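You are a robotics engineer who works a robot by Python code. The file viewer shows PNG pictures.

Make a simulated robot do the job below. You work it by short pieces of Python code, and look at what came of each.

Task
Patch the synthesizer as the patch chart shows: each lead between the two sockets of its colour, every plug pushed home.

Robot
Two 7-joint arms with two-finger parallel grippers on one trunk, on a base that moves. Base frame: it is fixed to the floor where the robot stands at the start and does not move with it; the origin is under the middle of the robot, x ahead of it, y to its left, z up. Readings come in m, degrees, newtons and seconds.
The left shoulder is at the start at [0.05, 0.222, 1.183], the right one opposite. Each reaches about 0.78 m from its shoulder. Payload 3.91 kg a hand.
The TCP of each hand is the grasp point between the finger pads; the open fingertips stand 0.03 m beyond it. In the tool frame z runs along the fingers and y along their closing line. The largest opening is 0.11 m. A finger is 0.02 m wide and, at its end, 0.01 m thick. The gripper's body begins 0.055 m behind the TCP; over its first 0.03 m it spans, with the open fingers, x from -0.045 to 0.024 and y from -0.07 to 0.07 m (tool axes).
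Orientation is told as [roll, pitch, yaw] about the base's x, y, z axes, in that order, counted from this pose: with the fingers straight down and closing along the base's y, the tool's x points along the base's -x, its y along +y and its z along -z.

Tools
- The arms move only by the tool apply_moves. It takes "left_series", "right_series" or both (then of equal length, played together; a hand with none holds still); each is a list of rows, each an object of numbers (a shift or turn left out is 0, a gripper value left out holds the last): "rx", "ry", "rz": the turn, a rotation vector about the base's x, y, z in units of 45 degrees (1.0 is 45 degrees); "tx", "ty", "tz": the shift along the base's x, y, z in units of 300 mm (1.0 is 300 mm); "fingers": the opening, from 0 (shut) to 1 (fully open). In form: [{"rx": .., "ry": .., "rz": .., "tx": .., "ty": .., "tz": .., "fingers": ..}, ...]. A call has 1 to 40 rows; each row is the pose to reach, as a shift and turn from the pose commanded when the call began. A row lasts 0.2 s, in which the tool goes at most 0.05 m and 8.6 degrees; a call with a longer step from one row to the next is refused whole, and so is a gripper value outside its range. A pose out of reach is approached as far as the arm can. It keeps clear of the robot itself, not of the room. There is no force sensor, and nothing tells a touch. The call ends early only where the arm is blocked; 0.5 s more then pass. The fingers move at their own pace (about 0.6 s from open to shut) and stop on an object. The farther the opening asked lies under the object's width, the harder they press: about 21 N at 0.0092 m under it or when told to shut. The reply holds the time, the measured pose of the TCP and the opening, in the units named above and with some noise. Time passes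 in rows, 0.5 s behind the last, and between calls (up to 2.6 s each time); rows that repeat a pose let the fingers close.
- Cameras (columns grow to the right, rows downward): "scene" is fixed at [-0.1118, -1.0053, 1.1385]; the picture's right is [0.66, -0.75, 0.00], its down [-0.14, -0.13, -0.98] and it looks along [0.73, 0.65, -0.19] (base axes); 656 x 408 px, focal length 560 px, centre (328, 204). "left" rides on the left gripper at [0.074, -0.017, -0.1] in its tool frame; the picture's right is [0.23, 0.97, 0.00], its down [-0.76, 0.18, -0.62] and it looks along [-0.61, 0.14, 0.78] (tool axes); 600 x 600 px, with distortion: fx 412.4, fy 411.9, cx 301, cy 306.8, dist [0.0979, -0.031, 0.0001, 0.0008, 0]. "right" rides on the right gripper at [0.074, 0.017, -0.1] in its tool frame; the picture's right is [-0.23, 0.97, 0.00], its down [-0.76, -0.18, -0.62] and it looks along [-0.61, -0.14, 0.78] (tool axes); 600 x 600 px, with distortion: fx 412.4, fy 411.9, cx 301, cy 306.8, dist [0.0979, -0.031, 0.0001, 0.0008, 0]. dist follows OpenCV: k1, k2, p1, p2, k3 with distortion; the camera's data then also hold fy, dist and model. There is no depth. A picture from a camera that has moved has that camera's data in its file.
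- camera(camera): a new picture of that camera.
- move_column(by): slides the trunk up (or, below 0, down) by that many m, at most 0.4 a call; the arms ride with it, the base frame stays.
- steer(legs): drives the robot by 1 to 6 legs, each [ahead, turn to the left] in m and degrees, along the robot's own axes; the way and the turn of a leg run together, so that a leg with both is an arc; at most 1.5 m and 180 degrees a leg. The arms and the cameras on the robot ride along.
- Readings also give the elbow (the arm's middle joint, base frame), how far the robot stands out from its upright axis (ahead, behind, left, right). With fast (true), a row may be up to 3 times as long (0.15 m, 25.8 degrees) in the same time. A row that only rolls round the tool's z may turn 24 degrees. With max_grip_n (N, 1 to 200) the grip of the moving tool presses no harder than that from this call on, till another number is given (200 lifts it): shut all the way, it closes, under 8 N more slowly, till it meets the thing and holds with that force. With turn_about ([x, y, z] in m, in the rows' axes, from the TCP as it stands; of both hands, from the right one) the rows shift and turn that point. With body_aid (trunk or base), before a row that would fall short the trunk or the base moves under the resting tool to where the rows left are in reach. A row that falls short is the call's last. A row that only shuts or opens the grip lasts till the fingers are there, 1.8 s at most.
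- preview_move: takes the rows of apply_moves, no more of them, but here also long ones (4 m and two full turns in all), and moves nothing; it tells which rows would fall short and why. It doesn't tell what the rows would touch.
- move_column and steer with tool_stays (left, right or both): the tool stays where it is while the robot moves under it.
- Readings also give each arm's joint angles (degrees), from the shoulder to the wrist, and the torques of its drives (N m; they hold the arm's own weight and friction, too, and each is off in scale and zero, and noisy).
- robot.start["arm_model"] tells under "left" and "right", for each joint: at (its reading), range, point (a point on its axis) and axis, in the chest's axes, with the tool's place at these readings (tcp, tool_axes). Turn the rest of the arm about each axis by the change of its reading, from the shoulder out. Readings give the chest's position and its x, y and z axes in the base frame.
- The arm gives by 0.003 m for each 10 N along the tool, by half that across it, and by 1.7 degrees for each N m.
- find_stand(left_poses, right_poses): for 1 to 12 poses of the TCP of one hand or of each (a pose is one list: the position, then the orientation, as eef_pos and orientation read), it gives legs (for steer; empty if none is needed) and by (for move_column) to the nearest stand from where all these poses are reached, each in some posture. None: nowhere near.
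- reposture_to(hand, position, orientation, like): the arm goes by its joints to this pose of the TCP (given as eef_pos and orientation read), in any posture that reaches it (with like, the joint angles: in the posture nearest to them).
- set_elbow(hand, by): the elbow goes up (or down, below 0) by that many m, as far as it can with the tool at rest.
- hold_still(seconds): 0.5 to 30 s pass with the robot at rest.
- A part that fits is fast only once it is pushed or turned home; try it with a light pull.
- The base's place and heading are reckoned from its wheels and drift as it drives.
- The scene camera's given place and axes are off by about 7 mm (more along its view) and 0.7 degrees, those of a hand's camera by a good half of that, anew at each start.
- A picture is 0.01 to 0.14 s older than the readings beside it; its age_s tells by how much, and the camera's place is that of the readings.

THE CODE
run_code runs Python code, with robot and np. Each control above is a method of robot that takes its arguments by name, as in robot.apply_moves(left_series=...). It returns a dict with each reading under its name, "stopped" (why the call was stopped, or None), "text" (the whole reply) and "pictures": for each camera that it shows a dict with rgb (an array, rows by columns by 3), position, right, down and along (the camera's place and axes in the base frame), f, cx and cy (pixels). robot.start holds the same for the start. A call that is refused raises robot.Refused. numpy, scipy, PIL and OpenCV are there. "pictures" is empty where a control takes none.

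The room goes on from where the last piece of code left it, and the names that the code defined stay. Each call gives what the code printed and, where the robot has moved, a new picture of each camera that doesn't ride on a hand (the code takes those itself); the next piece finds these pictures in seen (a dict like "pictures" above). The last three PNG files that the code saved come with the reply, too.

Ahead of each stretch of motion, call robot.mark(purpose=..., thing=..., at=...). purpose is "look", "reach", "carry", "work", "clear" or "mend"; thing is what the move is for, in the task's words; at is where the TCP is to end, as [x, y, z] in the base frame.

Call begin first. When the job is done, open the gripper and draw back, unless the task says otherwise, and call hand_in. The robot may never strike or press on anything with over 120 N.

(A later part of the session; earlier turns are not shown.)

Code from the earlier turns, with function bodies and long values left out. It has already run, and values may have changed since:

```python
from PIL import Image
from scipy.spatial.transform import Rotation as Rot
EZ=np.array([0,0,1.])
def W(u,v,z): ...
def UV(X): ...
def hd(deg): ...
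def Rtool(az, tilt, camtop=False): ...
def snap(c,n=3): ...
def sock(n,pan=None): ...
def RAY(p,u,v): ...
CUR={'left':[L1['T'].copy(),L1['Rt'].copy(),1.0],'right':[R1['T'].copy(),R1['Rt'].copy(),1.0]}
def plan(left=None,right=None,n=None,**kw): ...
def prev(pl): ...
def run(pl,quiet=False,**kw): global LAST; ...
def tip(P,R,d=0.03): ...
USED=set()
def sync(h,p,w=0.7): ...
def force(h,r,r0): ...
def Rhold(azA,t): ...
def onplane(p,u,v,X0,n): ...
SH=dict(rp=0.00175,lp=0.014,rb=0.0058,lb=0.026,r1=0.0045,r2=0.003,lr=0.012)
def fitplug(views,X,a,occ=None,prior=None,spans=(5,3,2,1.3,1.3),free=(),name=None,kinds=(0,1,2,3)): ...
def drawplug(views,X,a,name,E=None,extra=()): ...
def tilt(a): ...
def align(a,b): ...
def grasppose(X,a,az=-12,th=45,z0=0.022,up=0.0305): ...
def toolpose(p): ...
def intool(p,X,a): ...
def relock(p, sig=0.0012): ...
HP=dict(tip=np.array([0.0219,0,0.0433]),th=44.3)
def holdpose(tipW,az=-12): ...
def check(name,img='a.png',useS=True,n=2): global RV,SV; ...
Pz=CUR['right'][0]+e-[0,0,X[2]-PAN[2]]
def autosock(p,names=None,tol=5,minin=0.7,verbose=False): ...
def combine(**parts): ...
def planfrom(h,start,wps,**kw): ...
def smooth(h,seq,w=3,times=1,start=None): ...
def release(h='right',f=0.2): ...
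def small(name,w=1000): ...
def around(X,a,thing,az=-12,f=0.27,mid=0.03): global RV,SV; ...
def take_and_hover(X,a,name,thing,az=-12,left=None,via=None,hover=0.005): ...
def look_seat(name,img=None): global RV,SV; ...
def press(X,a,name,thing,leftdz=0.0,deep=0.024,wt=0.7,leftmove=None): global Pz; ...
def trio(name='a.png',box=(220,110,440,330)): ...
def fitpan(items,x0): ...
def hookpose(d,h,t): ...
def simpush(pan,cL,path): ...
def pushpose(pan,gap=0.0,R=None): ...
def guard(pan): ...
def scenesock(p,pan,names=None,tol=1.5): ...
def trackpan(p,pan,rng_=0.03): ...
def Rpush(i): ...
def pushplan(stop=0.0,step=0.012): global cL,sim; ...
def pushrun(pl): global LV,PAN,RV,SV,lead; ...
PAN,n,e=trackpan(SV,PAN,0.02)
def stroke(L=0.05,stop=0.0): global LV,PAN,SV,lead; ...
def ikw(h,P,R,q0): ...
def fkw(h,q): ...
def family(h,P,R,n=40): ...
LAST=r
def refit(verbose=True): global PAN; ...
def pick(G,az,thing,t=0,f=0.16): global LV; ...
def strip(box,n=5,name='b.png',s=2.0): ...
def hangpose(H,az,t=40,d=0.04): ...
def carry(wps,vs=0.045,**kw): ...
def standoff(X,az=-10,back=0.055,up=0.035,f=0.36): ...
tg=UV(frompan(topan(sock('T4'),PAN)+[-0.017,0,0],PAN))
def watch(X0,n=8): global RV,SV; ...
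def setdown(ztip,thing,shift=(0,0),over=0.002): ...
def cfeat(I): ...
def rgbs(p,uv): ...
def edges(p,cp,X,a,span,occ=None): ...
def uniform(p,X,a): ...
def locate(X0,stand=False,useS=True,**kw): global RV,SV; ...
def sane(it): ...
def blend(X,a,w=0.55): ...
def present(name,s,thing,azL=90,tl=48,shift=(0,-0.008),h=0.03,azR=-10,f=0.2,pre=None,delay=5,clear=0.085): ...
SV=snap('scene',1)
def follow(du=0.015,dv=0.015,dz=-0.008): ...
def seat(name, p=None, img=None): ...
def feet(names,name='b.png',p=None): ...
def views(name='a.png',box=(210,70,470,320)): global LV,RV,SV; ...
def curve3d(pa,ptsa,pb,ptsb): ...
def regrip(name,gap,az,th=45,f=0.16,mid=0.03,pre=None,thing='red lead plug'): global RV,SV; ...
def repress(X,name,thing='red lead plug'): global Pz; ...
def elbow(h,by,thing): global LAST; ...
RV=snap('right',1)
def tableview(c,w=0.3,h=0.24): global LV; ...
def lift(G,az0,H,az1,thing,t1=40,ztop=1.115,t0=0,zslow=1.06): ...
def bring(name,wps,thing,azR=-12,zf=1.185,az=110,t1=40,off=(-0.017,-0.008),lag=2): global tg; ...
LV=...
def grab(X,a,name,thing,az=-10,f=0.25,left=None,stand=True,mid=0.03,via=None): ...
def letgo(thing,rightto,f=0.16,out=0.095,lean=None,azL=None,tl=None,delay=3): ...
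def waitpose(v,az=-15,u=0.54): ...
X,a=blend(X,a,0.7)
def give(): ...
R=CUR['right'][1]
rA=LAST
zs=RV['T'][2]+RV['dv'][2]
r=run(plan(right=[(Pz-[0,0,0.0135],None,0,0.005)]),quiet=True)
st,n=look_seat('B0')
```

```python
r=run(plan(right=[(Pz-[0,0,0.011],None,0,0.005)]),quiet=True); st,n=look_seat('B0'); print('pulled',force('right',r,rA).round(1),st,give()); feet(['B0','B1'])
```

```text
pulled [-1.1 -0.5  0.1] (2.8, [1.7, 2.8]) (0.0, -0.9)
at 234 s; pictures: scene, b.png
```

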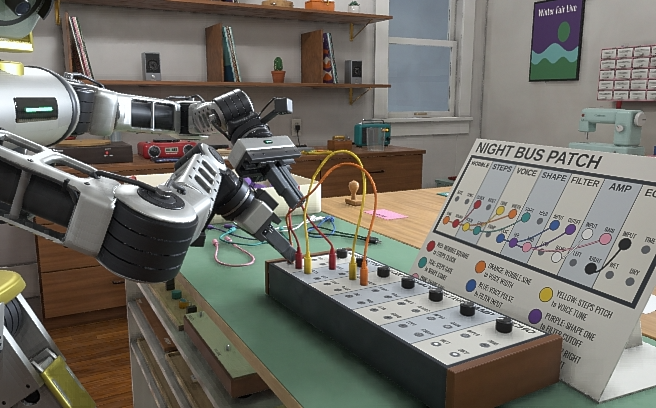

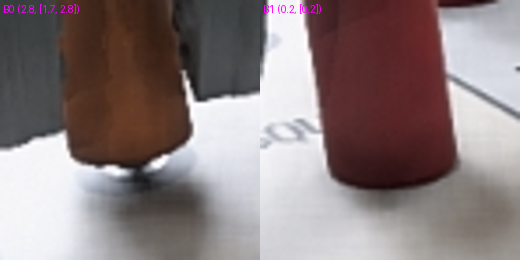

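```python
def press(X,a,name,thing,leftdz=0.0,deep=0.024,wt=0.7,leftmove=None,purpose='work'):
    global Pz,HELD
    r0=LAST; s=sock(name); P,R,_=CUR['right']; T,_R=toolpose(RV); HELD=False
    Q=Rot.from_rotvec(wt*Rot.from_matrix(align(a,EZ)).as_rotvec()).as_matrix(); R2=Q@R
    arm=T-X; Pz=P+(Q@arm-arm)+(s-X); h=X[2]-s[2]; bias=T[2]-P[2]
    zs=[min(h,0.0025)]+([0.0015] if np.linalg.norm((s-X)[:2])>0.0012 else [])+[-0.001,-0.005,-0.010,-0.015,-0.020,-deep]
    if h>0.0075: zs=[h-0.003]+zs
    seq=[(Pz+[0,0,z],R2,0.0) for z in zs]; parts=dict(right=(seq,0))
    if leftdz or leftmove is not None: parts['left']=(plan(left=[(CUR['left'][0]-[0,0,leftdz]+(0 if leftmove is None else leftmove),None,0)],n=len(seq)-2)['left'],0)
    robot.mark(purpose=purpose,thing=thing,at=[float(x) for x in Pz-[0,0,0.014]])
    r=run(combine(**parts),quiet=True); USED.add(name); st,n=look_seat(name); zs_=(RV['T'][2]+RV['dv'][2]-bias-Pz[2]); print('pressed: force',force('right',r,r0).round(1),'seat',st,n,'z',round(zs_*1000,1),'stopped',r['stopped'])
    if st is not None and abs(st[0])<0.55 and zs_<-0.0125 and not r['stopped']:
        zp=np.clip(zs_,-0.0150,-0.013)+0.003
        r=run(plan(right=[(Pz+[0,0,zp],None,0,0.005)]),quiet=True); st2,n=look_seat(name); gv=RV['T'][2]+RV['dv'][2]-bias-CUR['right'][0][2]
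        HELD=bool(st2 is not None and st2[0]-st[0]<0.4 and st2[0]<0.55 and gv<-0.0015); print('pulled: give',round(gv*1000,1),'seat',st2,n,'HELD',HELD); st=st2
    drawplug([RV,SV],s-EZ*SH['lp'],EZ,'a.png'); small('a.png',700); return st
def again(name,thing,leftdz=0.0):
    P,R,_=CUR['right']; seq=[(Pz+[0,0,z],R,0) for z in (-0.006,0.0,0.004,0.006)]; parts=dict(right=(seq,0))
    if leftdz: parts['left']=(plan(left=[(CUR['left'][0]+[0,0,leftdz],None,0)],n=4)['left'],0)
    robot.mark(purpose='mend',thing=thing,at=[float(x) for x in seq[-1][0]]); run(combine(**parts),quiet=True); USED.discard(name)
    X,a=check(name,n=1); X,a=blend(X,a,0.7)
    if X[2]-PAN[2]<0.002 or np.linalg.norm((X-sock(name))[:2])>0.003: print('odd'); return
    return press(X,a,name,thing,leftdz=leftdz)
st=again('B0','orange lead, other plug',leftdz=0.015)
```

```text
lock (3, [-0.3, -0.5, 0.7, -0.1, 0.2, 0.8], 0.15) {'n': [46, 32], 'med': [0.08, 0.24], 'sig': [0.29, 0.06, 0.14], 'siga': [1.0, 0.2]}
tip-socket mm [-0.34 -0.2   5.85] pred [ 0.75 -0.5   4.98] tilt [-0.   0.2] {'tip': [20.8, 0.3, 43.0], 'theta': 44.0, 'side': 0.0, 'up': 29.9, 'z0': 21.5, 'y': 0.3}
pressed: force [-1.8 -2.4 16.7] seat (-0.0, [-0.0]) 1 z -14.0 stopped None
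pulled: give -3.0 seat (-0.0, [-0.0]) 1 HELD True
at 239 s; pictures: scene, a.png
```

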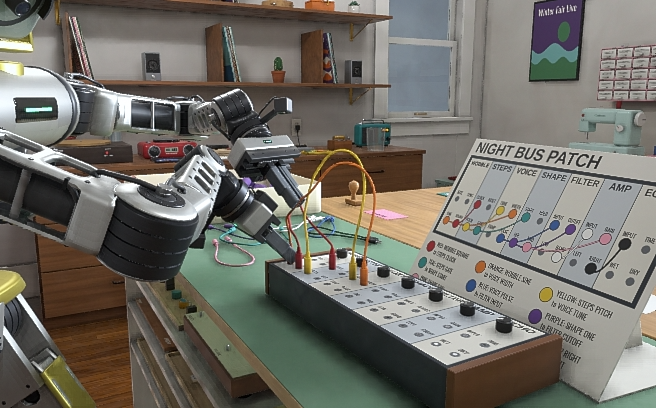

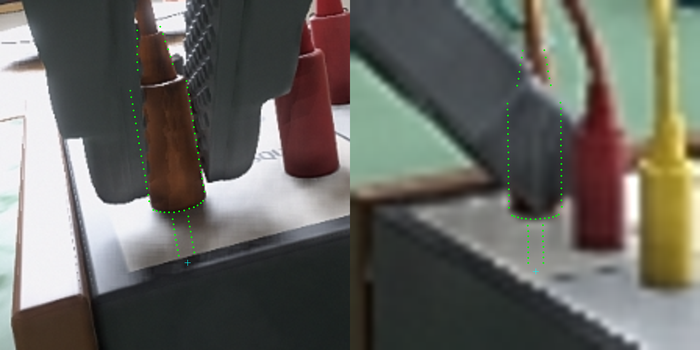

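```python
def release(h='right',f=0.2):
    P,R,_=CUR[h]; P=P-[0,0,0.003]; return [(P,R,f),(P,R,f)]
letgo('orange lead',[waitpose(-0.16,-18,0.53),waitpose(-0.43,-17,0.53)]); views('a.png',box=(210,80,450,320))
```

```text
right t 243.8 uv [ 0.5113 -0.4305  0.9722] err mm [2.5 0.6 1. ] deg [ 0.14 -0.04 -0.36] w 0.0401 q [66.9, 61.7, -65.8, 120.4, -118.1, 58.0, -150.3] elbow [ 0.11 -0.55  1.06]
left t 243.8 uv [ 0.5935 -0.0847  1.0507] err mm [ 0.5 -0.6 -1.3] deg [ 0.    0.03 -0.05] w 0.0334 q [84.5, 73.2, -69.6, 135.9, -97.6, 56.6, 23.1] elbow [0.53 0.33 1.11]
[6.43, -0.02, 4.91, -0.75, -0.27, -0.72, -0.02]
at 244 s; pictures: scene, a.png
```

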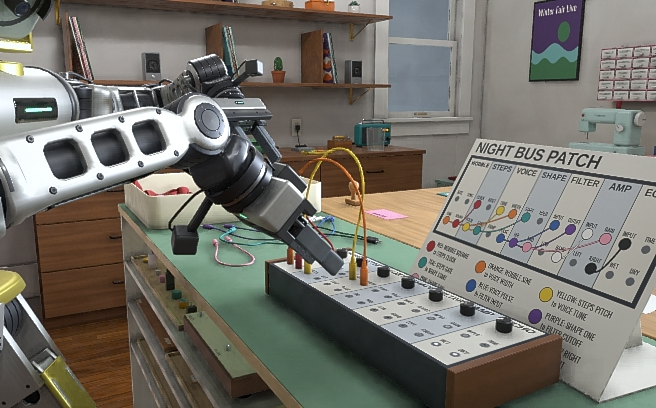

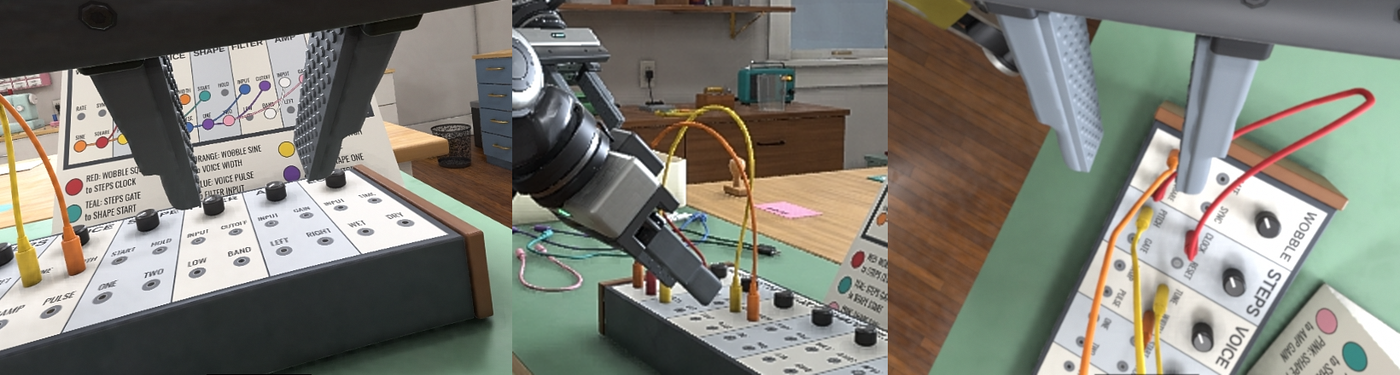

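```python
def gohover(u,v,az,thing,via,t=0,z=0.88):
    R=Rtool(az,t); wps=[(tip(W(*w[:3]),Rhold(*w[3:])),Rhold(*w[3:]),0.3) for w in via]+[(tip(W(u,v,z),R),R,0.3)]
    pl=plan(left=wps); tt=prev(pl)
    if not tt.startswith('every'): print(tt); return False
    robot.mark(purpose='reach',thing=thing,at=[float(x) for x in pl['left'][-1][0]]); run(pl); return True
if gohover(0.765,0.18,45,'teal lead',[(0.62,0.0,1.04,80,35),(0.70,0.13,0.98,60,12)]): tableview((0.78,0.23))
```

```text
left t 246.9 uv [0.7631 0.1784 0.9092] err mm [-1.9 -1.6 -0.8] deg [-0.14  0.14 -0.1 ] w 0.0334 q [74.5, 75.9, -75.2, 86.3, -93.5, 89.5, -77.1] elbow [0.53 0.34 1.1 ]
at 247 s; pictures: scene, a.png
```

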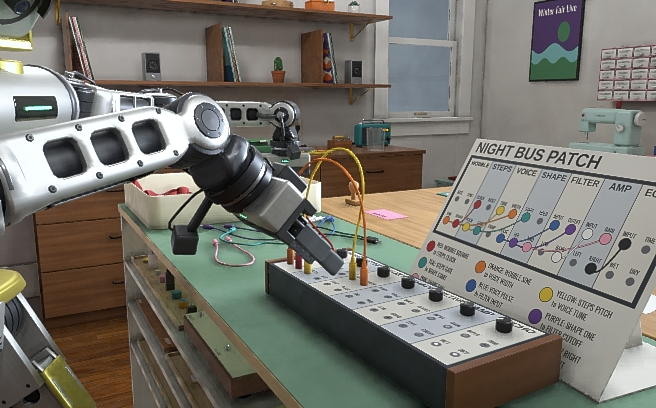

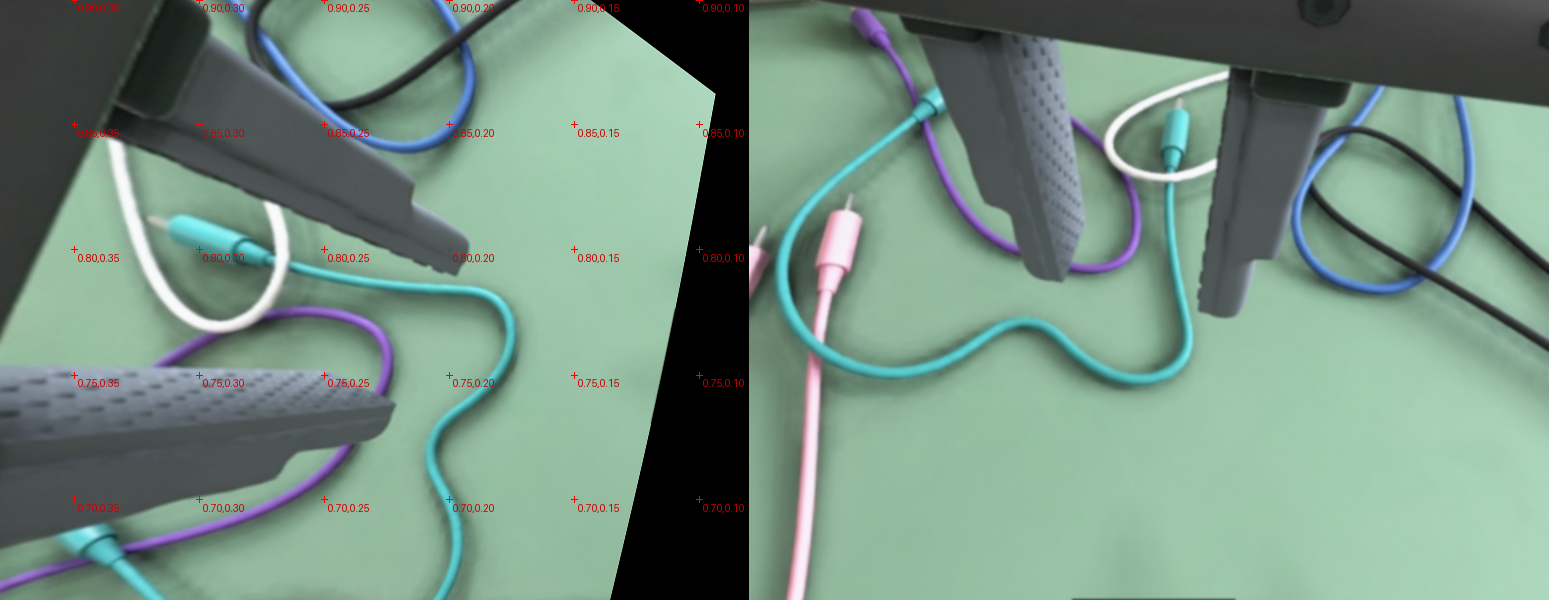

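```python
G=W(0.7836,0.1945,0); w=pick(G,65,'teal lead')
if 0.002<w<0.0045:
    ok=lift(G,65,(0.70,0.14),88,'teal lead',ztop=1.125,zslow=1.07); views(box=(160,70,420,300))
```

```text
left t 248.6 uv [0.7863 0.1955 0.83  ] err mm [2.7 1.  0.4] deg [ 0.13  0.27 -0.2 ] w 0.0172 q [66.3, 71.1, -77.6, 75.1, -94.7, 78.6, -63.5] elbow [0.54 0.32 1.08]
force [ 2.3 -1.6 -2.7]
width 0.0029
left t 254.5 uv [0.6831 0.1969 1.1478] err mm [ 1.4  0.5 -0.2] deg [0.11 0.23 0.01] w 0.0029 q [90.6, 98.6, -56.4, 97.6, -58.7, 92.5, -34.7] elbow [0.43 0.41 1.13]
at 255 s; pictures: scene, a.png
```

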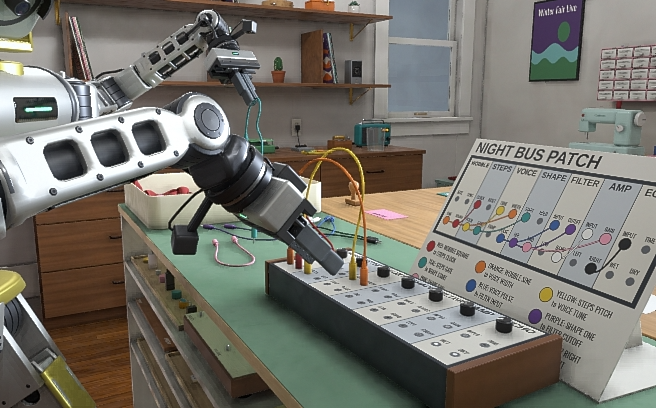

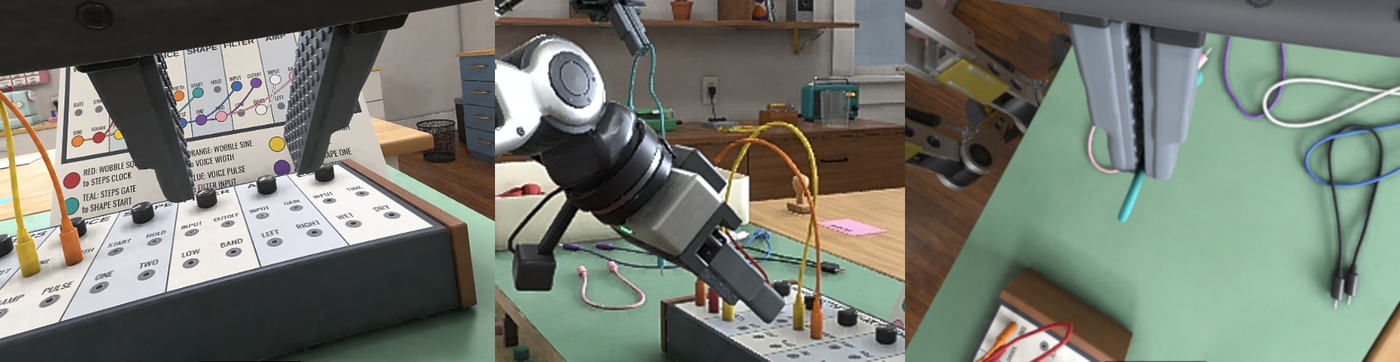

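```python
T,R=toolpose(LV); Bt=onplane(SV,254.3,237.5,T+0.03*R[:,2],R[:,1]); print(UV(Bt),UV(Bt-T-0.03*R[:,2]))
HD=0.015
def hangpose(H,az,t=40):
    R=Rhold(az,t); return tip(np.array(H)-HD*hd(az+180),R),R
if bring('T6',[(0.665,0.17,1.20,92),(0.575,0.0,1.26,100),(0.555,-0.2,1.25,105),(0.565,-0.345,1.24,108)],'teal lead',azR=-15,zf=1.205,az=108,off=(-0.017,-0.012)):
    o=watch(W(tg[0],tg[1],0.90),5); LV=snap('left',1); trio(box=(250,40,470,320)); small('a.png',1300)
```

```text
[0.6868 0.181  0.825 ] [-0.0015  0.0025 -0.2997]
left t 263.7 uv [ 0.636  -0.3105  1.2275] err mm [ 1.8 -0.6 -0.5] deg [ 0.1   0.03 -0.1 ] w 0.0029 q [113.3, 11.8, -73.6, 72.6, -99.2, 85.5, 39.0] elbow [0.57 0.04 1.24]
right t 263.7 uv [ 0.5807 -0.3432  0.9476] err mm [1.3 0.4 0.9] deg [ 0.12  0.17 -0.33] w 0.0401 q [66.8, 40.3, -69.8, 112.8, -131.3, 64.3, -141.1] elbow [ 0.22 -0.52  1.03]
[[ 688.1 -314.7  919.8   -4.     4.     0.6    1. ]
 [ 668.2 -364.9  903.4   -4.    -0.     0.8    1.6]
 [ 665.8 -355.1  900.1    0.     0.     0.9    1.6]
 [ 658.6 -344.8  902.     0.    -4.     0.9    1.7]
 [ 656.6 -344.7  902.4    0.    -4.     0.9    1.6]]
at 273 s; pictures: scene, a.png
```

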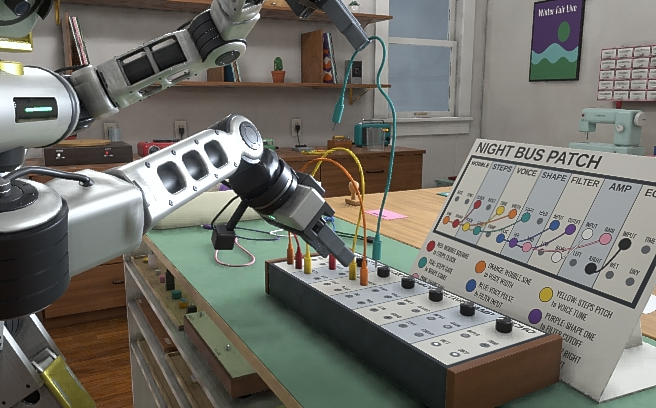

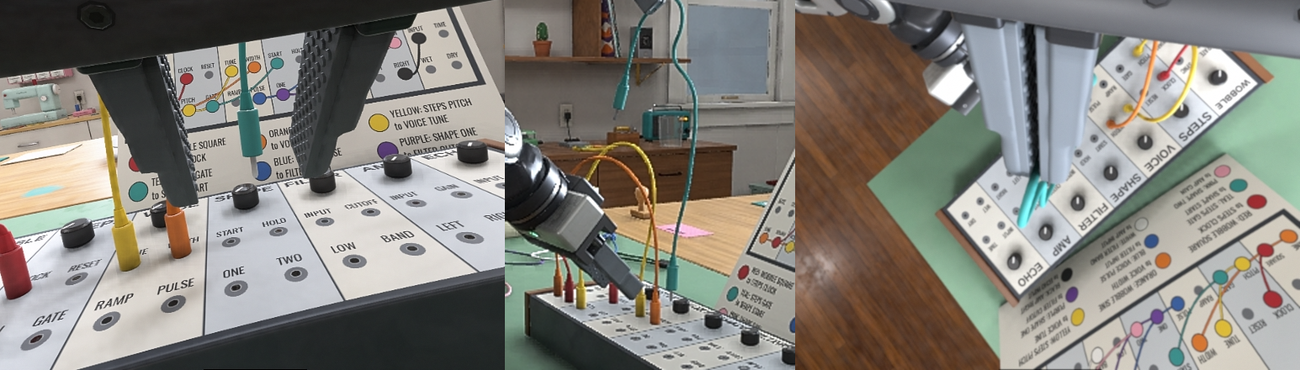

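```python
r=setdown(0.9015,'teal lead',shift=(-0.007,0.006))
X,a=locate(W(0.652,-0.342,PAN[2]),stand=True)
```

```text
[(3.55, -0.2), (3.55, -0.2), (3.55, -0.2), (3.55, -0.3)]
lock (15, [0.7, 0.2, 0.1, -0.1, -0.2, 0.5], 0.2) (0.87, 1.67) {'n': [74, 72], 'med': [0.1, 0.21], 'sig': [0.25, 0.06, 0.09], 'siga': [0.6, 0.1]}
tip [ 0.6556 -0.3547  0.8607] over panel 0.2 tilt [-0.3  0.1] moves px [[0.6, 1.3], [-0.0, -0.0], [-0.0, -0.0]]
at 276 s; pictures: scene, a.png
```

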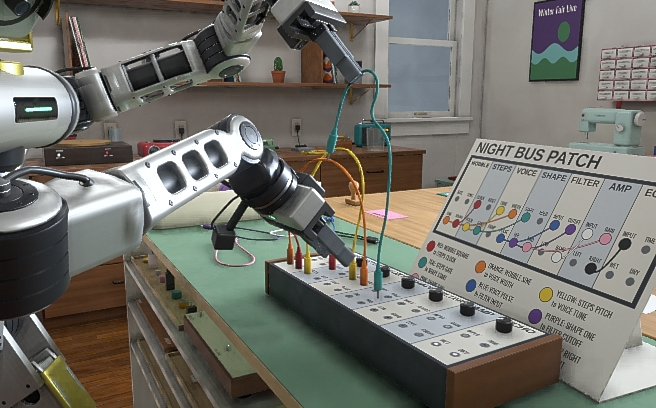

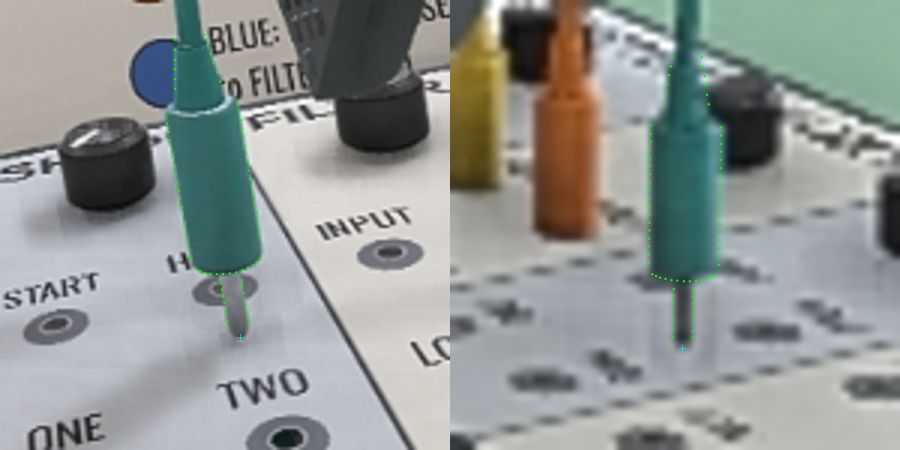

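```python
print(X,a,UV(X),HD,USED)
for h in CUR: print(h,UV(CUR[h][0]),CUR[h][0],CUR[h][2])
```

```text
[ 0.4947 -0.5575  0.8607] [-0.0034  0.0035  1.    ] [ 0.6556 -0.3547  0.8607] 0.015 {'B2', 'T4', 'B0', 'B1', 'T2', 'T5'}
left [ 0.6272 -0.3039  1.185 ] [ 0.4855 -0.5001  1.185 ] 0
right [ 0.5794 -0.3436  0.9467] [ 0.427  -0.521   0.9467] 0.36
at 276 s; pictures: none, as the robot has not moved
```

```python
views('a.png')
```

```text
at 276 s; pictures: a.png
```

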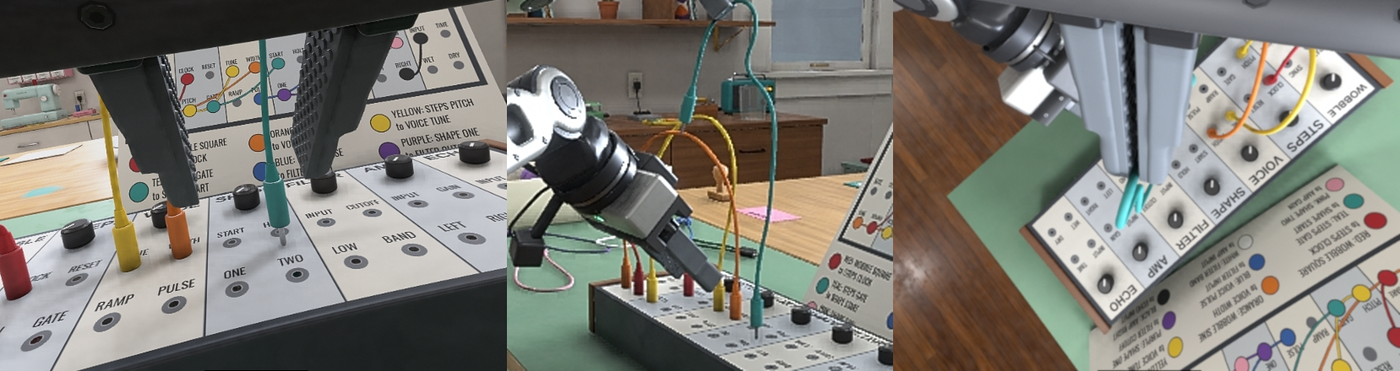

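```python
X,a=grab(X,a,'T6','teal lead plug',az=-14,f=0.22)
print(UV(X),tilt(a),(UV(X-sock('T6'))*1000).round(2))
```

```text
right t 277.5 uv [ 0.6411 -0.3581  0.9062] err mm [ 0.8 -2.  -0.6] deg [0.18 0.1  0.3 ] w 0.024 q [65.8, 32.6, -72.3, 94.7, -130.4, 54.7, -150.6] elbow [ 0.25 -0.5   1.02]
lock (9, [0.7, -0.2, 0.1, -0.7, 0.5, -0.5], 0.24) {'n': [25, 42], 'med': [0.32, 0.14], 'sig': [0.29, 0.07, 0.18], 'siga': [1.3, 0.3]} moved [-5.7  0.8  1.3] {'tip': [24.6, 2.3, 38.2], 'theta': 44.3, 'side': -1.8, 'up': 35.2, 'z0': 13.0, 'y': 1.17}
joint {'n': [25, 68, 46], 'med': [0.61, 0.21, 0.31], 'sig': [0.3, 0.07, 0.11], 'siga': [0.7, 0.2]} {'tip': [24.5, 1.8, 40.4], 'theta': 48.3, 'side': -0.7, 'up': 32.8, 'z0': 18.6, 'y': 1.36}
NOT SANE
[ 0.6516 -0.3542  0.8605] [ 3.3 -0.4] [-20.42 -29.75  -0.03]
at 277 s; pictures: scene, a.png
```

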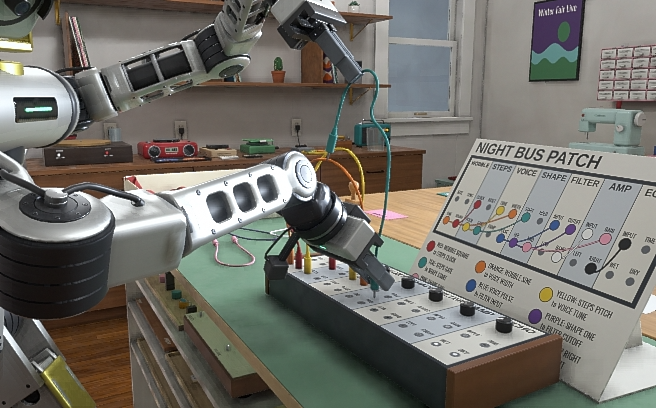

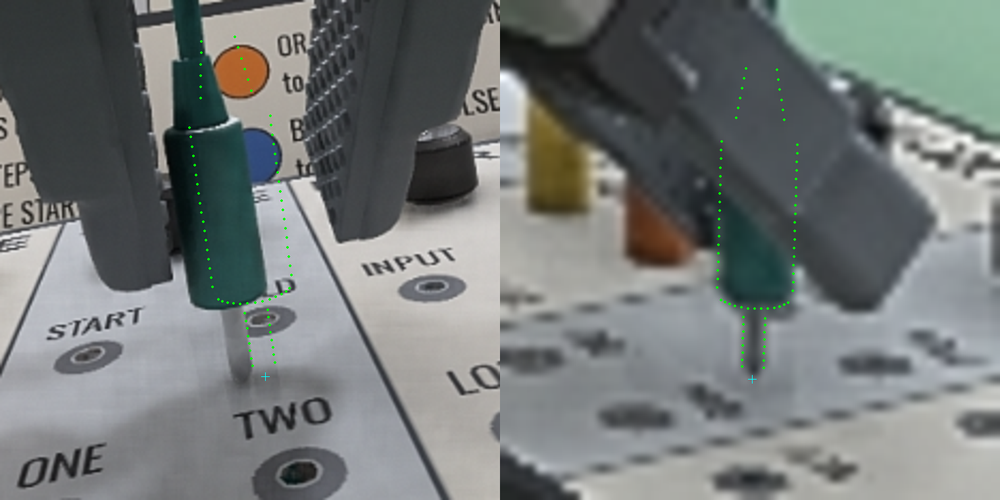

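```python
RV=snap('right',2);SV=snap('scene',2); autosock(RV); print(relock(RV)); T,R=toolpose(RV)
for dv_ in (0.002,0.0035,0.005):
  for du_ in (-0.002,0.001):
    X0=X+W(du_,dv_,0)
    X1,a1,info=fitplug([RV,SV],X0,EZ.copy(),occ=(T,R,LAST['right_width']+0.002),spans=(8,4,2,1.3,1.3),prior=lambda X,a:(X[2]-PAN[2])/0.0003)
    print(UV(X1),tilt(a1),info,intool(RV,X1,a1))
drawplug([RV,SV],X1,a1,'a.png'); small('a.png')
```

```text
(9, [0.7, -0.2, 0.1, -0.8, 0.5, -0.5], 0.24)
[ 0.6523 -0.3505  0.8606] [ 0.2 -0.7] {'n': [75, 41], 'med': [0.12, 0.14], 'sig': [0.27, 0.05, 0.12], 'siga': [1.0, 0.1]} {'tip': [23.6, 5.4, 41.0], 'theta': 45.3, 'side': -0.7, 'up': 33.2, 'z0': 17.6, 'y': 4.97}
[ 0.6523 -0.3505  0.8606] [ 0.2 -0.7] {'n': [75, 41], 'med': [0.12, 0.14], 'sig': [0.27, 0.05, 0.12], 'siga': [1.0, 0.1]} {'tip': [23.6, 5.4, 41.0], 'theta': 45.3, 'side': -0.7, 'up': 33.2, 'z0': 17.6, 'y': 4.97}
[ 0.6523 -0.3505  0.8606] [ 0.2 -0.7] {'n': [75, 41], 'med': [0.12, 0.14], 'sig': [0.27, 0.05, 0.12], 'siga': [1.0, 0.1]} {'tip': [23.6, 5.4, 41.0], 'theta': 45.3, 'side': -0.7, 'up': 33.2, 'z0': 17.6, 'y': 4.97}
[ 0.6523 -0.3505  0.8606] [ 0.2 -0.7] {'n': [75, 41], 'med': [0.12, 0.14], 'sig': [0.27, 0.05, 0.12], 'siga': [1.0, 0.1]} {'tip': [23.6, 5.4, 41.0], 'theta': 45.3, 'side': -0.7, 'up': 33.2, 'z0': 17.6, 'y': 4.97}
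[ 0.6523 -0.3505  0.8606] [ 0.2 -0.7] {'n': [75, 41], 'med': [0.12, 0.14], 'sig': [0.27, 0.05, 0.12], 'siga': [1.0, 0.1]} {'tip': [23.6, 5.4, 41.0], 'theta': 45.3, 'side': -0.7, 'up': 33.2, 'z0': 17.6, 'y': 4.97}
[ 0.6523 -0.3505  0.8606] [ 0.2 -0.7] {'n': [75, 41], 'med': [0.12, 0.14], 'sig': [0.27, 0.05, 0.12], 'siga': [1.0, 0.1]} {'tip': [23.6, 5.4, 41.0], 'theta': 45.3, 'side': -0.7, 'up': 33.2, 'z0': 17.6, 'y': 4.97}
at 277 s; pictures: a.png
```

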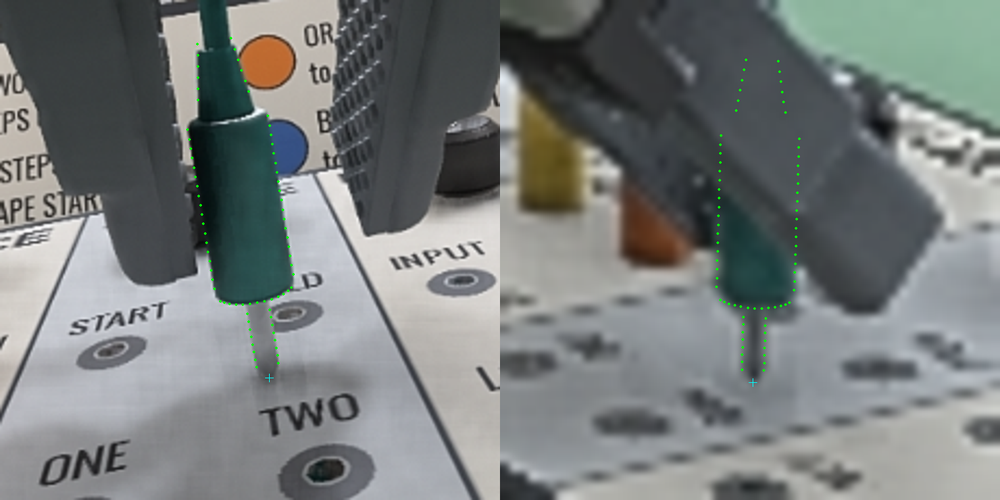

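```python
def take_and_hover(X,a,name,thing,az=-12,left=None,via=None,hover=0.005):
    sync('right',RV,1.0); T,R=toolpose(RV); it=intool(RV,X,a); dy=it['y']/1000
    HP['tip']=np.array(it['tip'])/1000*[1,0,1]; HP['th']=it['theta']
    P0=T+dy*R[:,1]; pre=[]
    if abs(it['y'])>3 or not(29.5<it['up']<33.5 and 18.5<it['z0']<24):
        G=X+a*0.031; P0=G-0.0215*R[:,2]; x=R.T@(X-P0); HP['tip']=x*[1,0,1]; pre=[(P0,R,CUR['right'][2])]; print('recentre',(R.T@(P0-T)*1000).round(1))
    close=pre+[(P0,R,0.0)]*3
    tg=sock(name); P3,R3=holdpose(tg+[0,0,hover],az)
    wps=[(*holdpose(v,az),0,0.025) for v in (via or [])]+[(P3,R3,0,0.012)]
    seq=planfrom('right',close[-1],wps)
    parts=dict(right=(close+seq,0))
    if left is not None:
        sl=plan(left=left,n=max(len(seq),len(plan(left=left)['left'])))['left']; parts['left']=(sl,len(close))
    robot.mark(purpose='carry',thing=thing,at=[float(x) for x in P3]); run(combine(**parts))
    out=check(name,n=1); small('a.png'); return out
tgs=sock('T6')
X,a=take_and_hover(X1,a1,'T6','teal lead plug',-14,left=None,via=[X1+[0,0,0.008],tgs+[0,0,0.009]],hover=0.0055)
print(UV(X),tilt(a),(UV(X-sock('T6'))*1000).round(2))
```

```text
recentre [ 1.6  5.  -2.3]
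right t 279.8 uv [ 0.655  -0.3258  0.912 ] err mm [-1.7  0.3 -0.1] deg [-0.41 -0.21 -0.26] w 0.0107 q [66.8, 27.1, -73.2, 93.2, -134.2, 57.1, -146.2] elbow [ 0.27 -0.48  1.02]
lock (9, [1.8, 0.2, 1.4, 0.5, -1.3, -0.7], 0.75) {'n': [51, 34], 'med': [0.2, 0.13], 'sig': [0.3, 0.05, 0.15], 'siga': [1.1, 0.1]}
tip-socket mm [0.12 0.2  5.42] pred [-1.07 -0.18  5.13] tilt [-0.6  0.2] {'tip': [21.0, 0.3, 44.0], 'theta': 44.9, 'side': -0.1, 'up': 29.7, 'z0': 22.9, 'y': 0.2}
[ 0.6721 -0.3243  0.8659] [-0.6  0.2] [0.12 0.2  5.42]
at 280 s; pictures: scene, a.png
```

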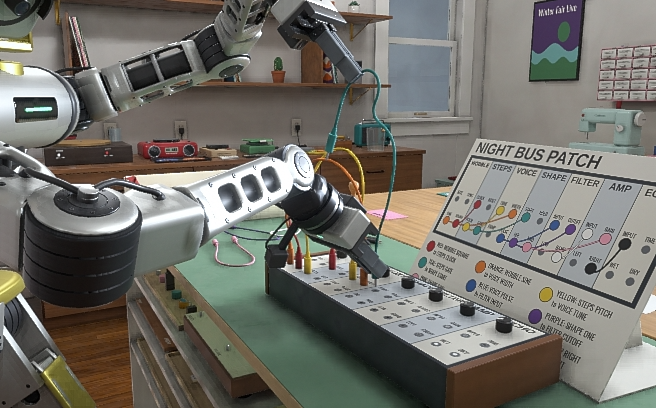

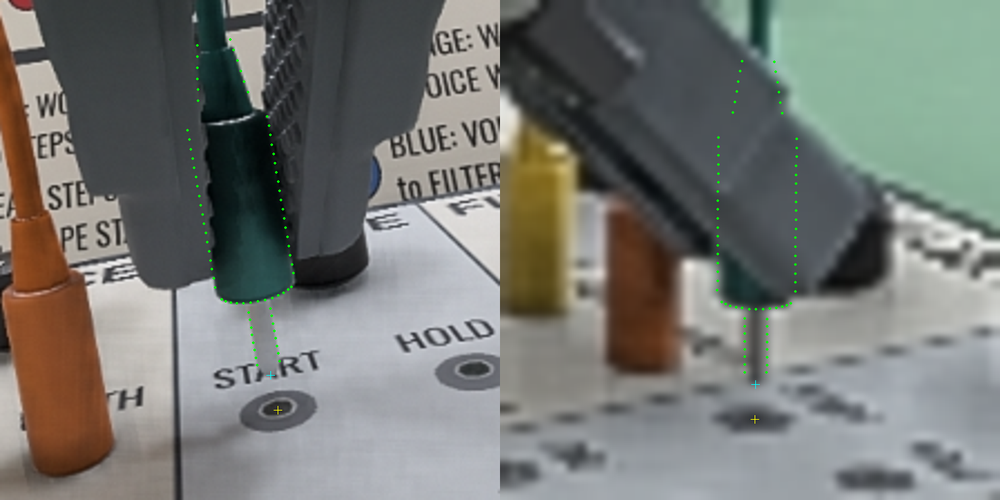

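```python
X,a=blend(X,a,0.7); st=press(X,a,'T6','teal lead plug',leftdz=0.008); print(HELD)
```

```text
pressed: force [-3.3 -1.3 13.5] seat (0.6, [-0.0, 0.6]) 7 z -14.2 stopped None
False
at 283 s; pictures: scene, a.png
```

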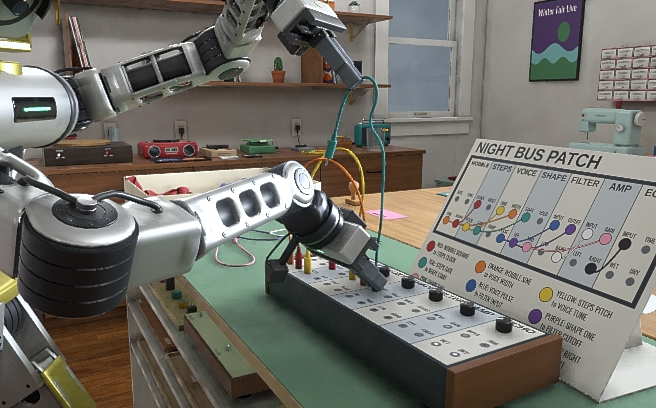

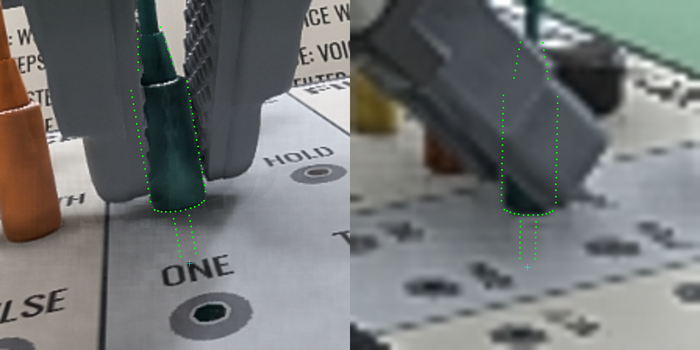

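```python
for i in range(3): print(look_seat('T6'))
feet(['T5','T6'],'b.png')
```

```text
((0.6, [-0.0, 0.6]), 7)
((0.6, [-0.0, 0.6]), 7)
((0.6, [-0.0, 0.6]), 7)
at 283 s; pictures: b.png
```

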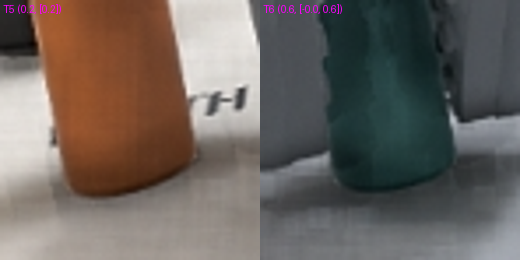

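```python
def pulltest(name,thing,zs_=-0.0142):
    global HELD
    st,n=look_seat(name); z0=RV['T'][2]+RV['dv'][2]
    zp=np.clip(zs_,-0.0150,-0.013)+0.003
    robot.mark(purpose='work',thing=thing,at=[float(x) for x in Pz+[0,0,zp]])
    r=run(plan(right=[(Pz+[0,0,zp],None,0,0.005)]),quiet=True); st2,n=look_seat(name); z1=RV['T'][2]+RV['dv'][2]
    print('rise of hand mm',round((z1-z0)*1000,2),'seat',st,'->',st2,n)
    return st,st2,z1-z0
A=Image.open('b.png').copy()
o=pulltest('T6','teal lead plug'); feet(['T5','T6'],'b.png'); Image.fromarray(np.hstack([np.array(A),np.array(Image.open('b.png'))])).save('b.png')
```

```text
rise of hand mm 0.3 seat (0.6, [-0.0, 0.6]) -> (0.8, [0.1, 0.8]) 8
at 284 s; pictures: scene, b.png
```

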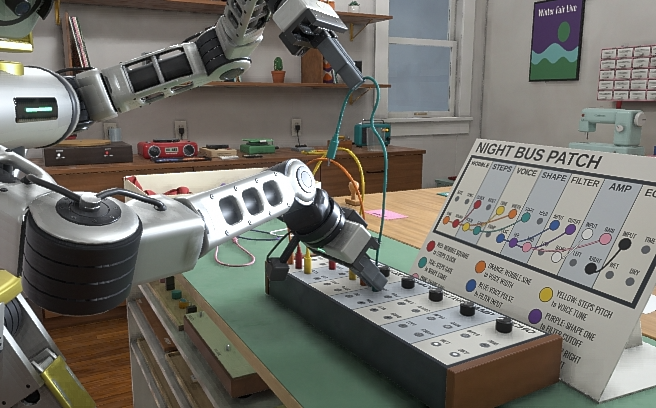

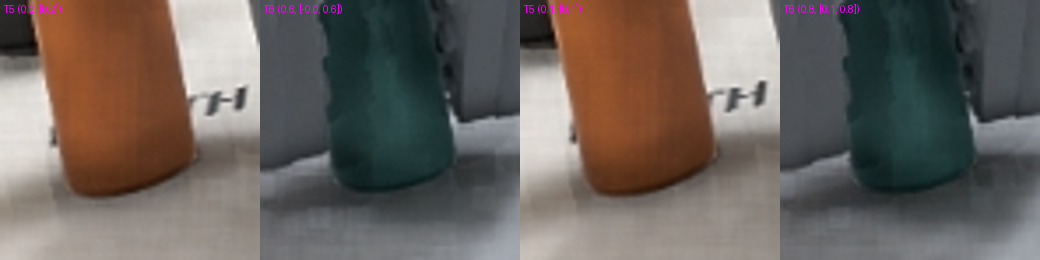

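```python
SV=snap('scene',3); LV=snap('left',1)
im=Image.fromarray(SV['rgb']).crop((280,50,420,290)).resize((560,960),Image.BICUBIC); im.save('a.png')
P,R,_=CUR['left']; F=P+0.03*R[:,2]; print('fingertips',UV(F))
def onplane(px,az,F):
    o,d=RAY(SV,*px); n=np.cross(hd(az),EZ); t=((F-o)@n)/(d@n); return o+t*d
for px in [(328,168),(331,157),(335,138)]: print(px,UV(onplane(px,108,F)-F))
print(UV(hd(90)))
```

```text
fingertips [ 0.6391 -0.3191  1.154 ]
(328, 168) [-0.0253  0.0324 -0.1144]
(331, 157) [-0.0226  0.0289 -0.0986]
(335, 138) [-0.0189  0.0242 -0.0719]
[-0.342   0.9397  0.    ]
at 284 s; pictures: a.png
```

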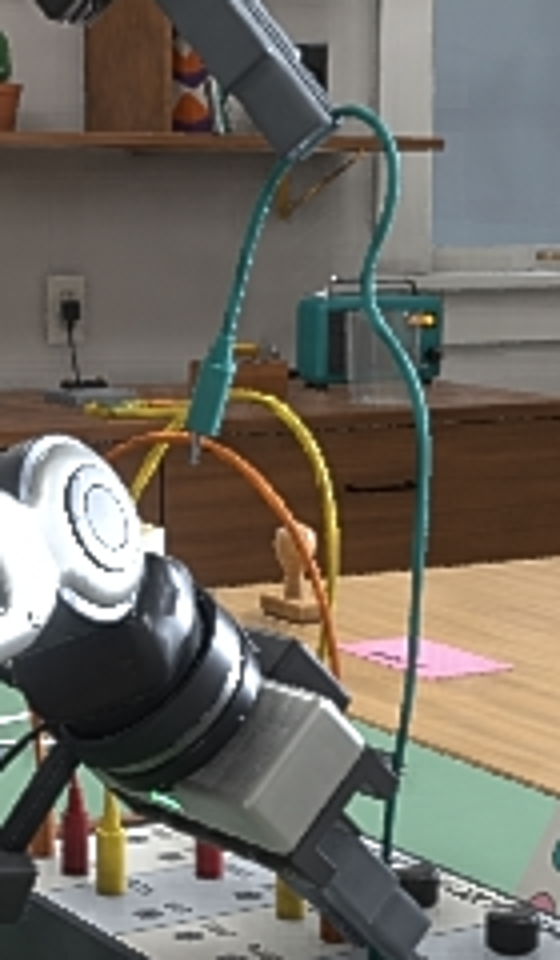

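```python
def present(name,s,thing,azL=90,tl=48,shift=(0,-0.008),h=0.03,azR=-10,f=0.16,pre=None,delay=5,clear=0.085,ho=0.037,go=True):
    tgt=sock(name)+W(shift[0],shift[1],h); Rl=Rhold(azL,tl); off=ho*hd(azL)-EZ*(0.040+s)
    rel=release(f=f); P,R,_=rel[-1]; b1=P-0.035*R[:,2]; b2=b1-hd(azR)*(clear-0.025)
    back=planfrom('right',rel[-1],[(b1,None,f,0.02),(b2,None,0.3,0.03),standoff(tgt,azR,0.06,0.025)+(0.03,)])
    sync('left',snap('left',1),0.7)
    sl=smooth('left',plan(left=(pre or [])+[(tip(tgt-off,Rl),Rl,0,0.03)])['left'],3)
    pl=combine(right=(rel+back,0),left=(sl,delay)); t=prev(pl)
    if not t.startswith('every') or not go: print(len(rel+back),len(sl),t); return None
    robot.mark(purpose='carry',thing=thing,at=[float(x) for x in pl['left'][-1][0]]); run(pl); return tgt
tgt=present('B3',0.077,'teal lead plug',azL=88,tl=55,shift=(-0.03,-0.012),h=0.045,azR=-12,delay=7,ho=0.027)
if tgt is not None: views('a.png',box=(210,90,470,330))
```

```text
right t 288.4 uv [ 0.5123 -0.258   0.9806] err mm [-0.7 -0.3 -1.1] deg [-0.29 -0.35 -0.01] w 0.0389 q [69.3, 37.0, -70.4, 131.9, -134.5, 78.6, -126.5] elbow [ 0.24 -0.52  1.04]
left t 288.4 uv [ 0.5934 -0.2496  1.0389] err mm [-0.9 -0.9 -0.8] deg [-0.3   0.01  0.3 ] w 0.0029 q [86.7, 40.6, -80.6, 119.4, -124.4, 53.7, 44.9] elbow [0.61 0.18 1.11]
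at 289 s; pictures: scene, a.png
```

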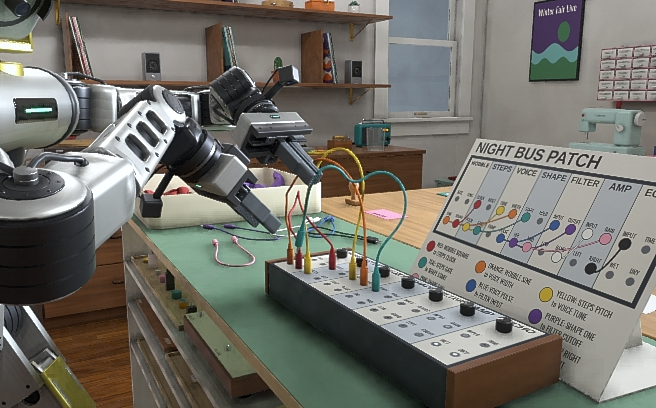

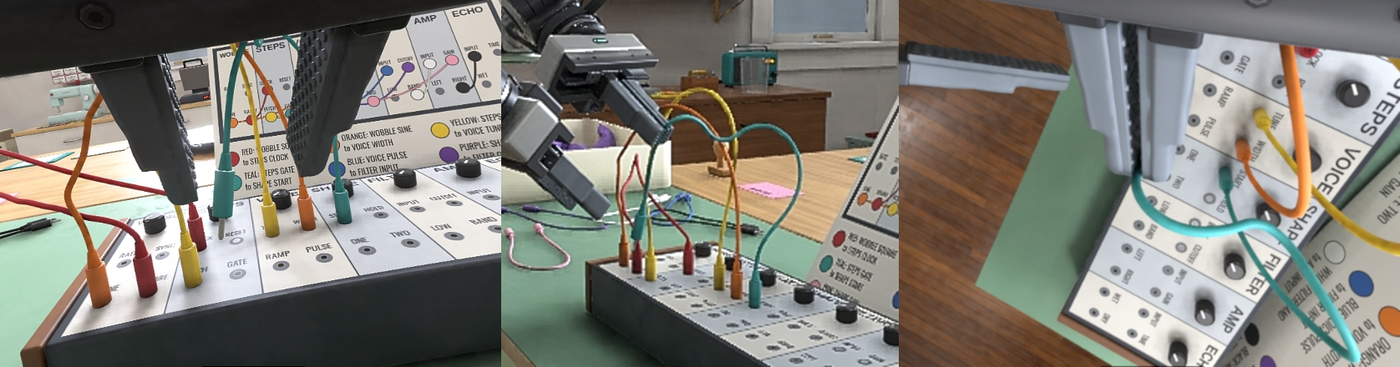

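```python
X,a=locate(tgt)
print((UV(X-sock('B3'))*1000).round(1))
```

```text
[(2.76, -5.4), (2.67, 0.3), (3.4, 8.2), (3.4, 8.4)]
lock (13, [0.1, 1.7, -1.1, 0.1, 0.2, 0.9], 0.15) (0.8, 1.42) {'n': [74, 70], 'med': [0.17, 0.26], 'sig': [0.36, 0.08, 0.1], 'siga': [0.7, 0.2]}
tip [ 0.5887 -0.2316  0.904 ] over panel 43.6 tilt [  8.2 -13.1] moves px [[0.0, 0.0], [0.0, 0.0], [0.0, 0.1]]
[-34.8   2.9  43.6]
at 289 s; pictures: a.png
```

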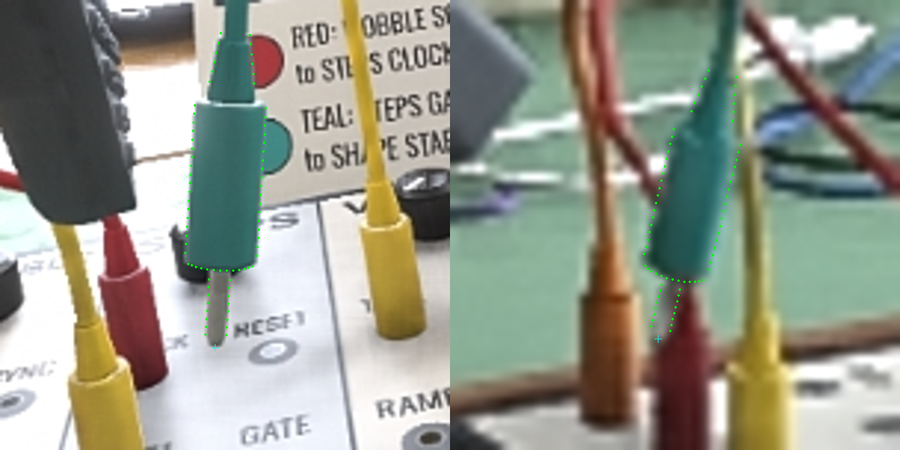

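```python
def take_and_hover(X,a,name,thing,az=-12,left=None,via=None,hover=0.005,free=None):
    sync('right',RV,1.0); T,R=toolpose(RV); it=intool(RV,X,a); dy=it['y']/1000
    HP['tip']=np.array(it['tip'])/1000*[1,0,1]; HP['th']=it['theta']
    P0=T+dy*R[:,1]; pre=[]
    if abs(it['y'])>3 or not(29.5<it['up']<33.5 and 18.5<it['z0']<24):
        G=X+a*0.031; P0=G-0.0215*R[:,2]; x=R.T@(X-P0); HP['tip']=x*[1,0,1]; pre=[(P0,R,CUR['right'][2])]; print('recentre',(R.T@(P0-T)*1000).round(1))
    close=pre+[(P0,R,0.0)]*(5 if free else 3)
    tg=sock(name); P3,R3=holdpose(tg+[0,0,hover],az)
    wps=[(*holdpose(v,az),0,0.025) for v in (via or [])]+[(P3,R3,0,0.012)]
    seq=planfrom('right',close[-1],wps)
    parts=dict(right=(close+seq,0))
    if free:
        Pl,Rl,_=CUR['left']; op=[(Pl,Rl,0.25)]*2; s2=planfrom('left',op[-1],[(Pl-free*Rl[:,2],Rl,0.3,0.022)]); parts['left']=(op+s2,len(close)-2)
    elif left is not None:
        sl=plan(left=left,n=max(len(seq),len(plan(left=left)['left'])))['left']; parts['left']=(sl,len(close))
    pl=combine(**parts); t=prev(pl)
    if not t.startswith('every'): print(t); return X,a
    robot.mark(purpose='carry',thing=thing,at=[float(x) for x in P3]); run(pl)
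    out=check(name,n=1); small('a.png'); return out
def sane(it): return abs(it['y'])<5.5 and 27<it['up']<36 and 15<it['z0']<27 and 40<it['theta']<50
def grab(X,a,name,thing,az=-10,f=0.25,left=None,stand=True,mid=0.03,via=None,free=None):
    X1,a1,X2,a2=around(X,a,thing,az,f,mid); it=intool(RV,X2,a2)
    if not sane(it) or np.linalg.norm(X1-X2)>0.002: print('NOT SANE'); return X2,a2
    tg=sock(name)
    if via is None: via=[X2+[0,0,0.008],tg+[0,0,0.009]] if stand else [tg+[0,0,min(0.014,max(0.008,X2[2]-tg[2]))]]
    if callable(left): left=left(tg+[0,0,0.005]-X2)
    return take_and_hover(X2,a2,name,thing,az,left=left,via=via,hover=0.0055,free=free)
Pg,Rg=grasppose(X,a,-12,z0=0.0215,up=0.031); t=prev(plan(right=[(Pg-0.03*Rg[:,2],Rg,0.25),(Pg,Rg,0.25,0.016)])); print(t)
if t.startswith('every'):
    X,a=grab(X,a,'B3','teal lead plug',az=-12,f=0.25,stand=False,via=[sock('B3')+W(-0.008,-0.002,0.022)],free=0.095)
    LV=snap('left',1); trio('b.png',box=(210,90,470,330)); small('b.png',1400)
```

```text
every row is in reach
right t 290.6 uv [ 0.5799 -0.2444  0.9507] err mm [-0.3 -0.2  0.5] deg [-0.06  0.18  0.01] w 0.0281 q [67.3, 28.7, -68.7, 110.8, -122.3, 68.6, -133.4] elbow [ 0.27 -0.49  1.02]
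lock (7, [0.7, 0.0, 0.4, 0.5, -1.0, -0.6], 0.11) {'n': [75, 37], 'med': [0.17, 0.2], 'sig': [0.37, 0.06, 0.18], 'siga': [1.3, 0.1]} moved [4.7 0.4 0.2] {'tip': [18.6, 0.1, 47.0], 'theta': 33.5, 'side': 0.9, 'up': 33.8, 'z0': 18.9, 'y': 0.59}
joint {'n': [74, 74, 58], 'med': [0.26, 0.59, 0.39], 'sig': [0.43, 0.06, 0.13], 'siga': [1.0, 0.1]} {'tip': [19.1, 0.1, 46.7], 'theta': 34.7, 'side': 0.7, 'up': 33.7, 'z0': 19.0, 'y': 0.52}
NOT SANE
at 291 s; pictures: scene, a.png, b.png
```

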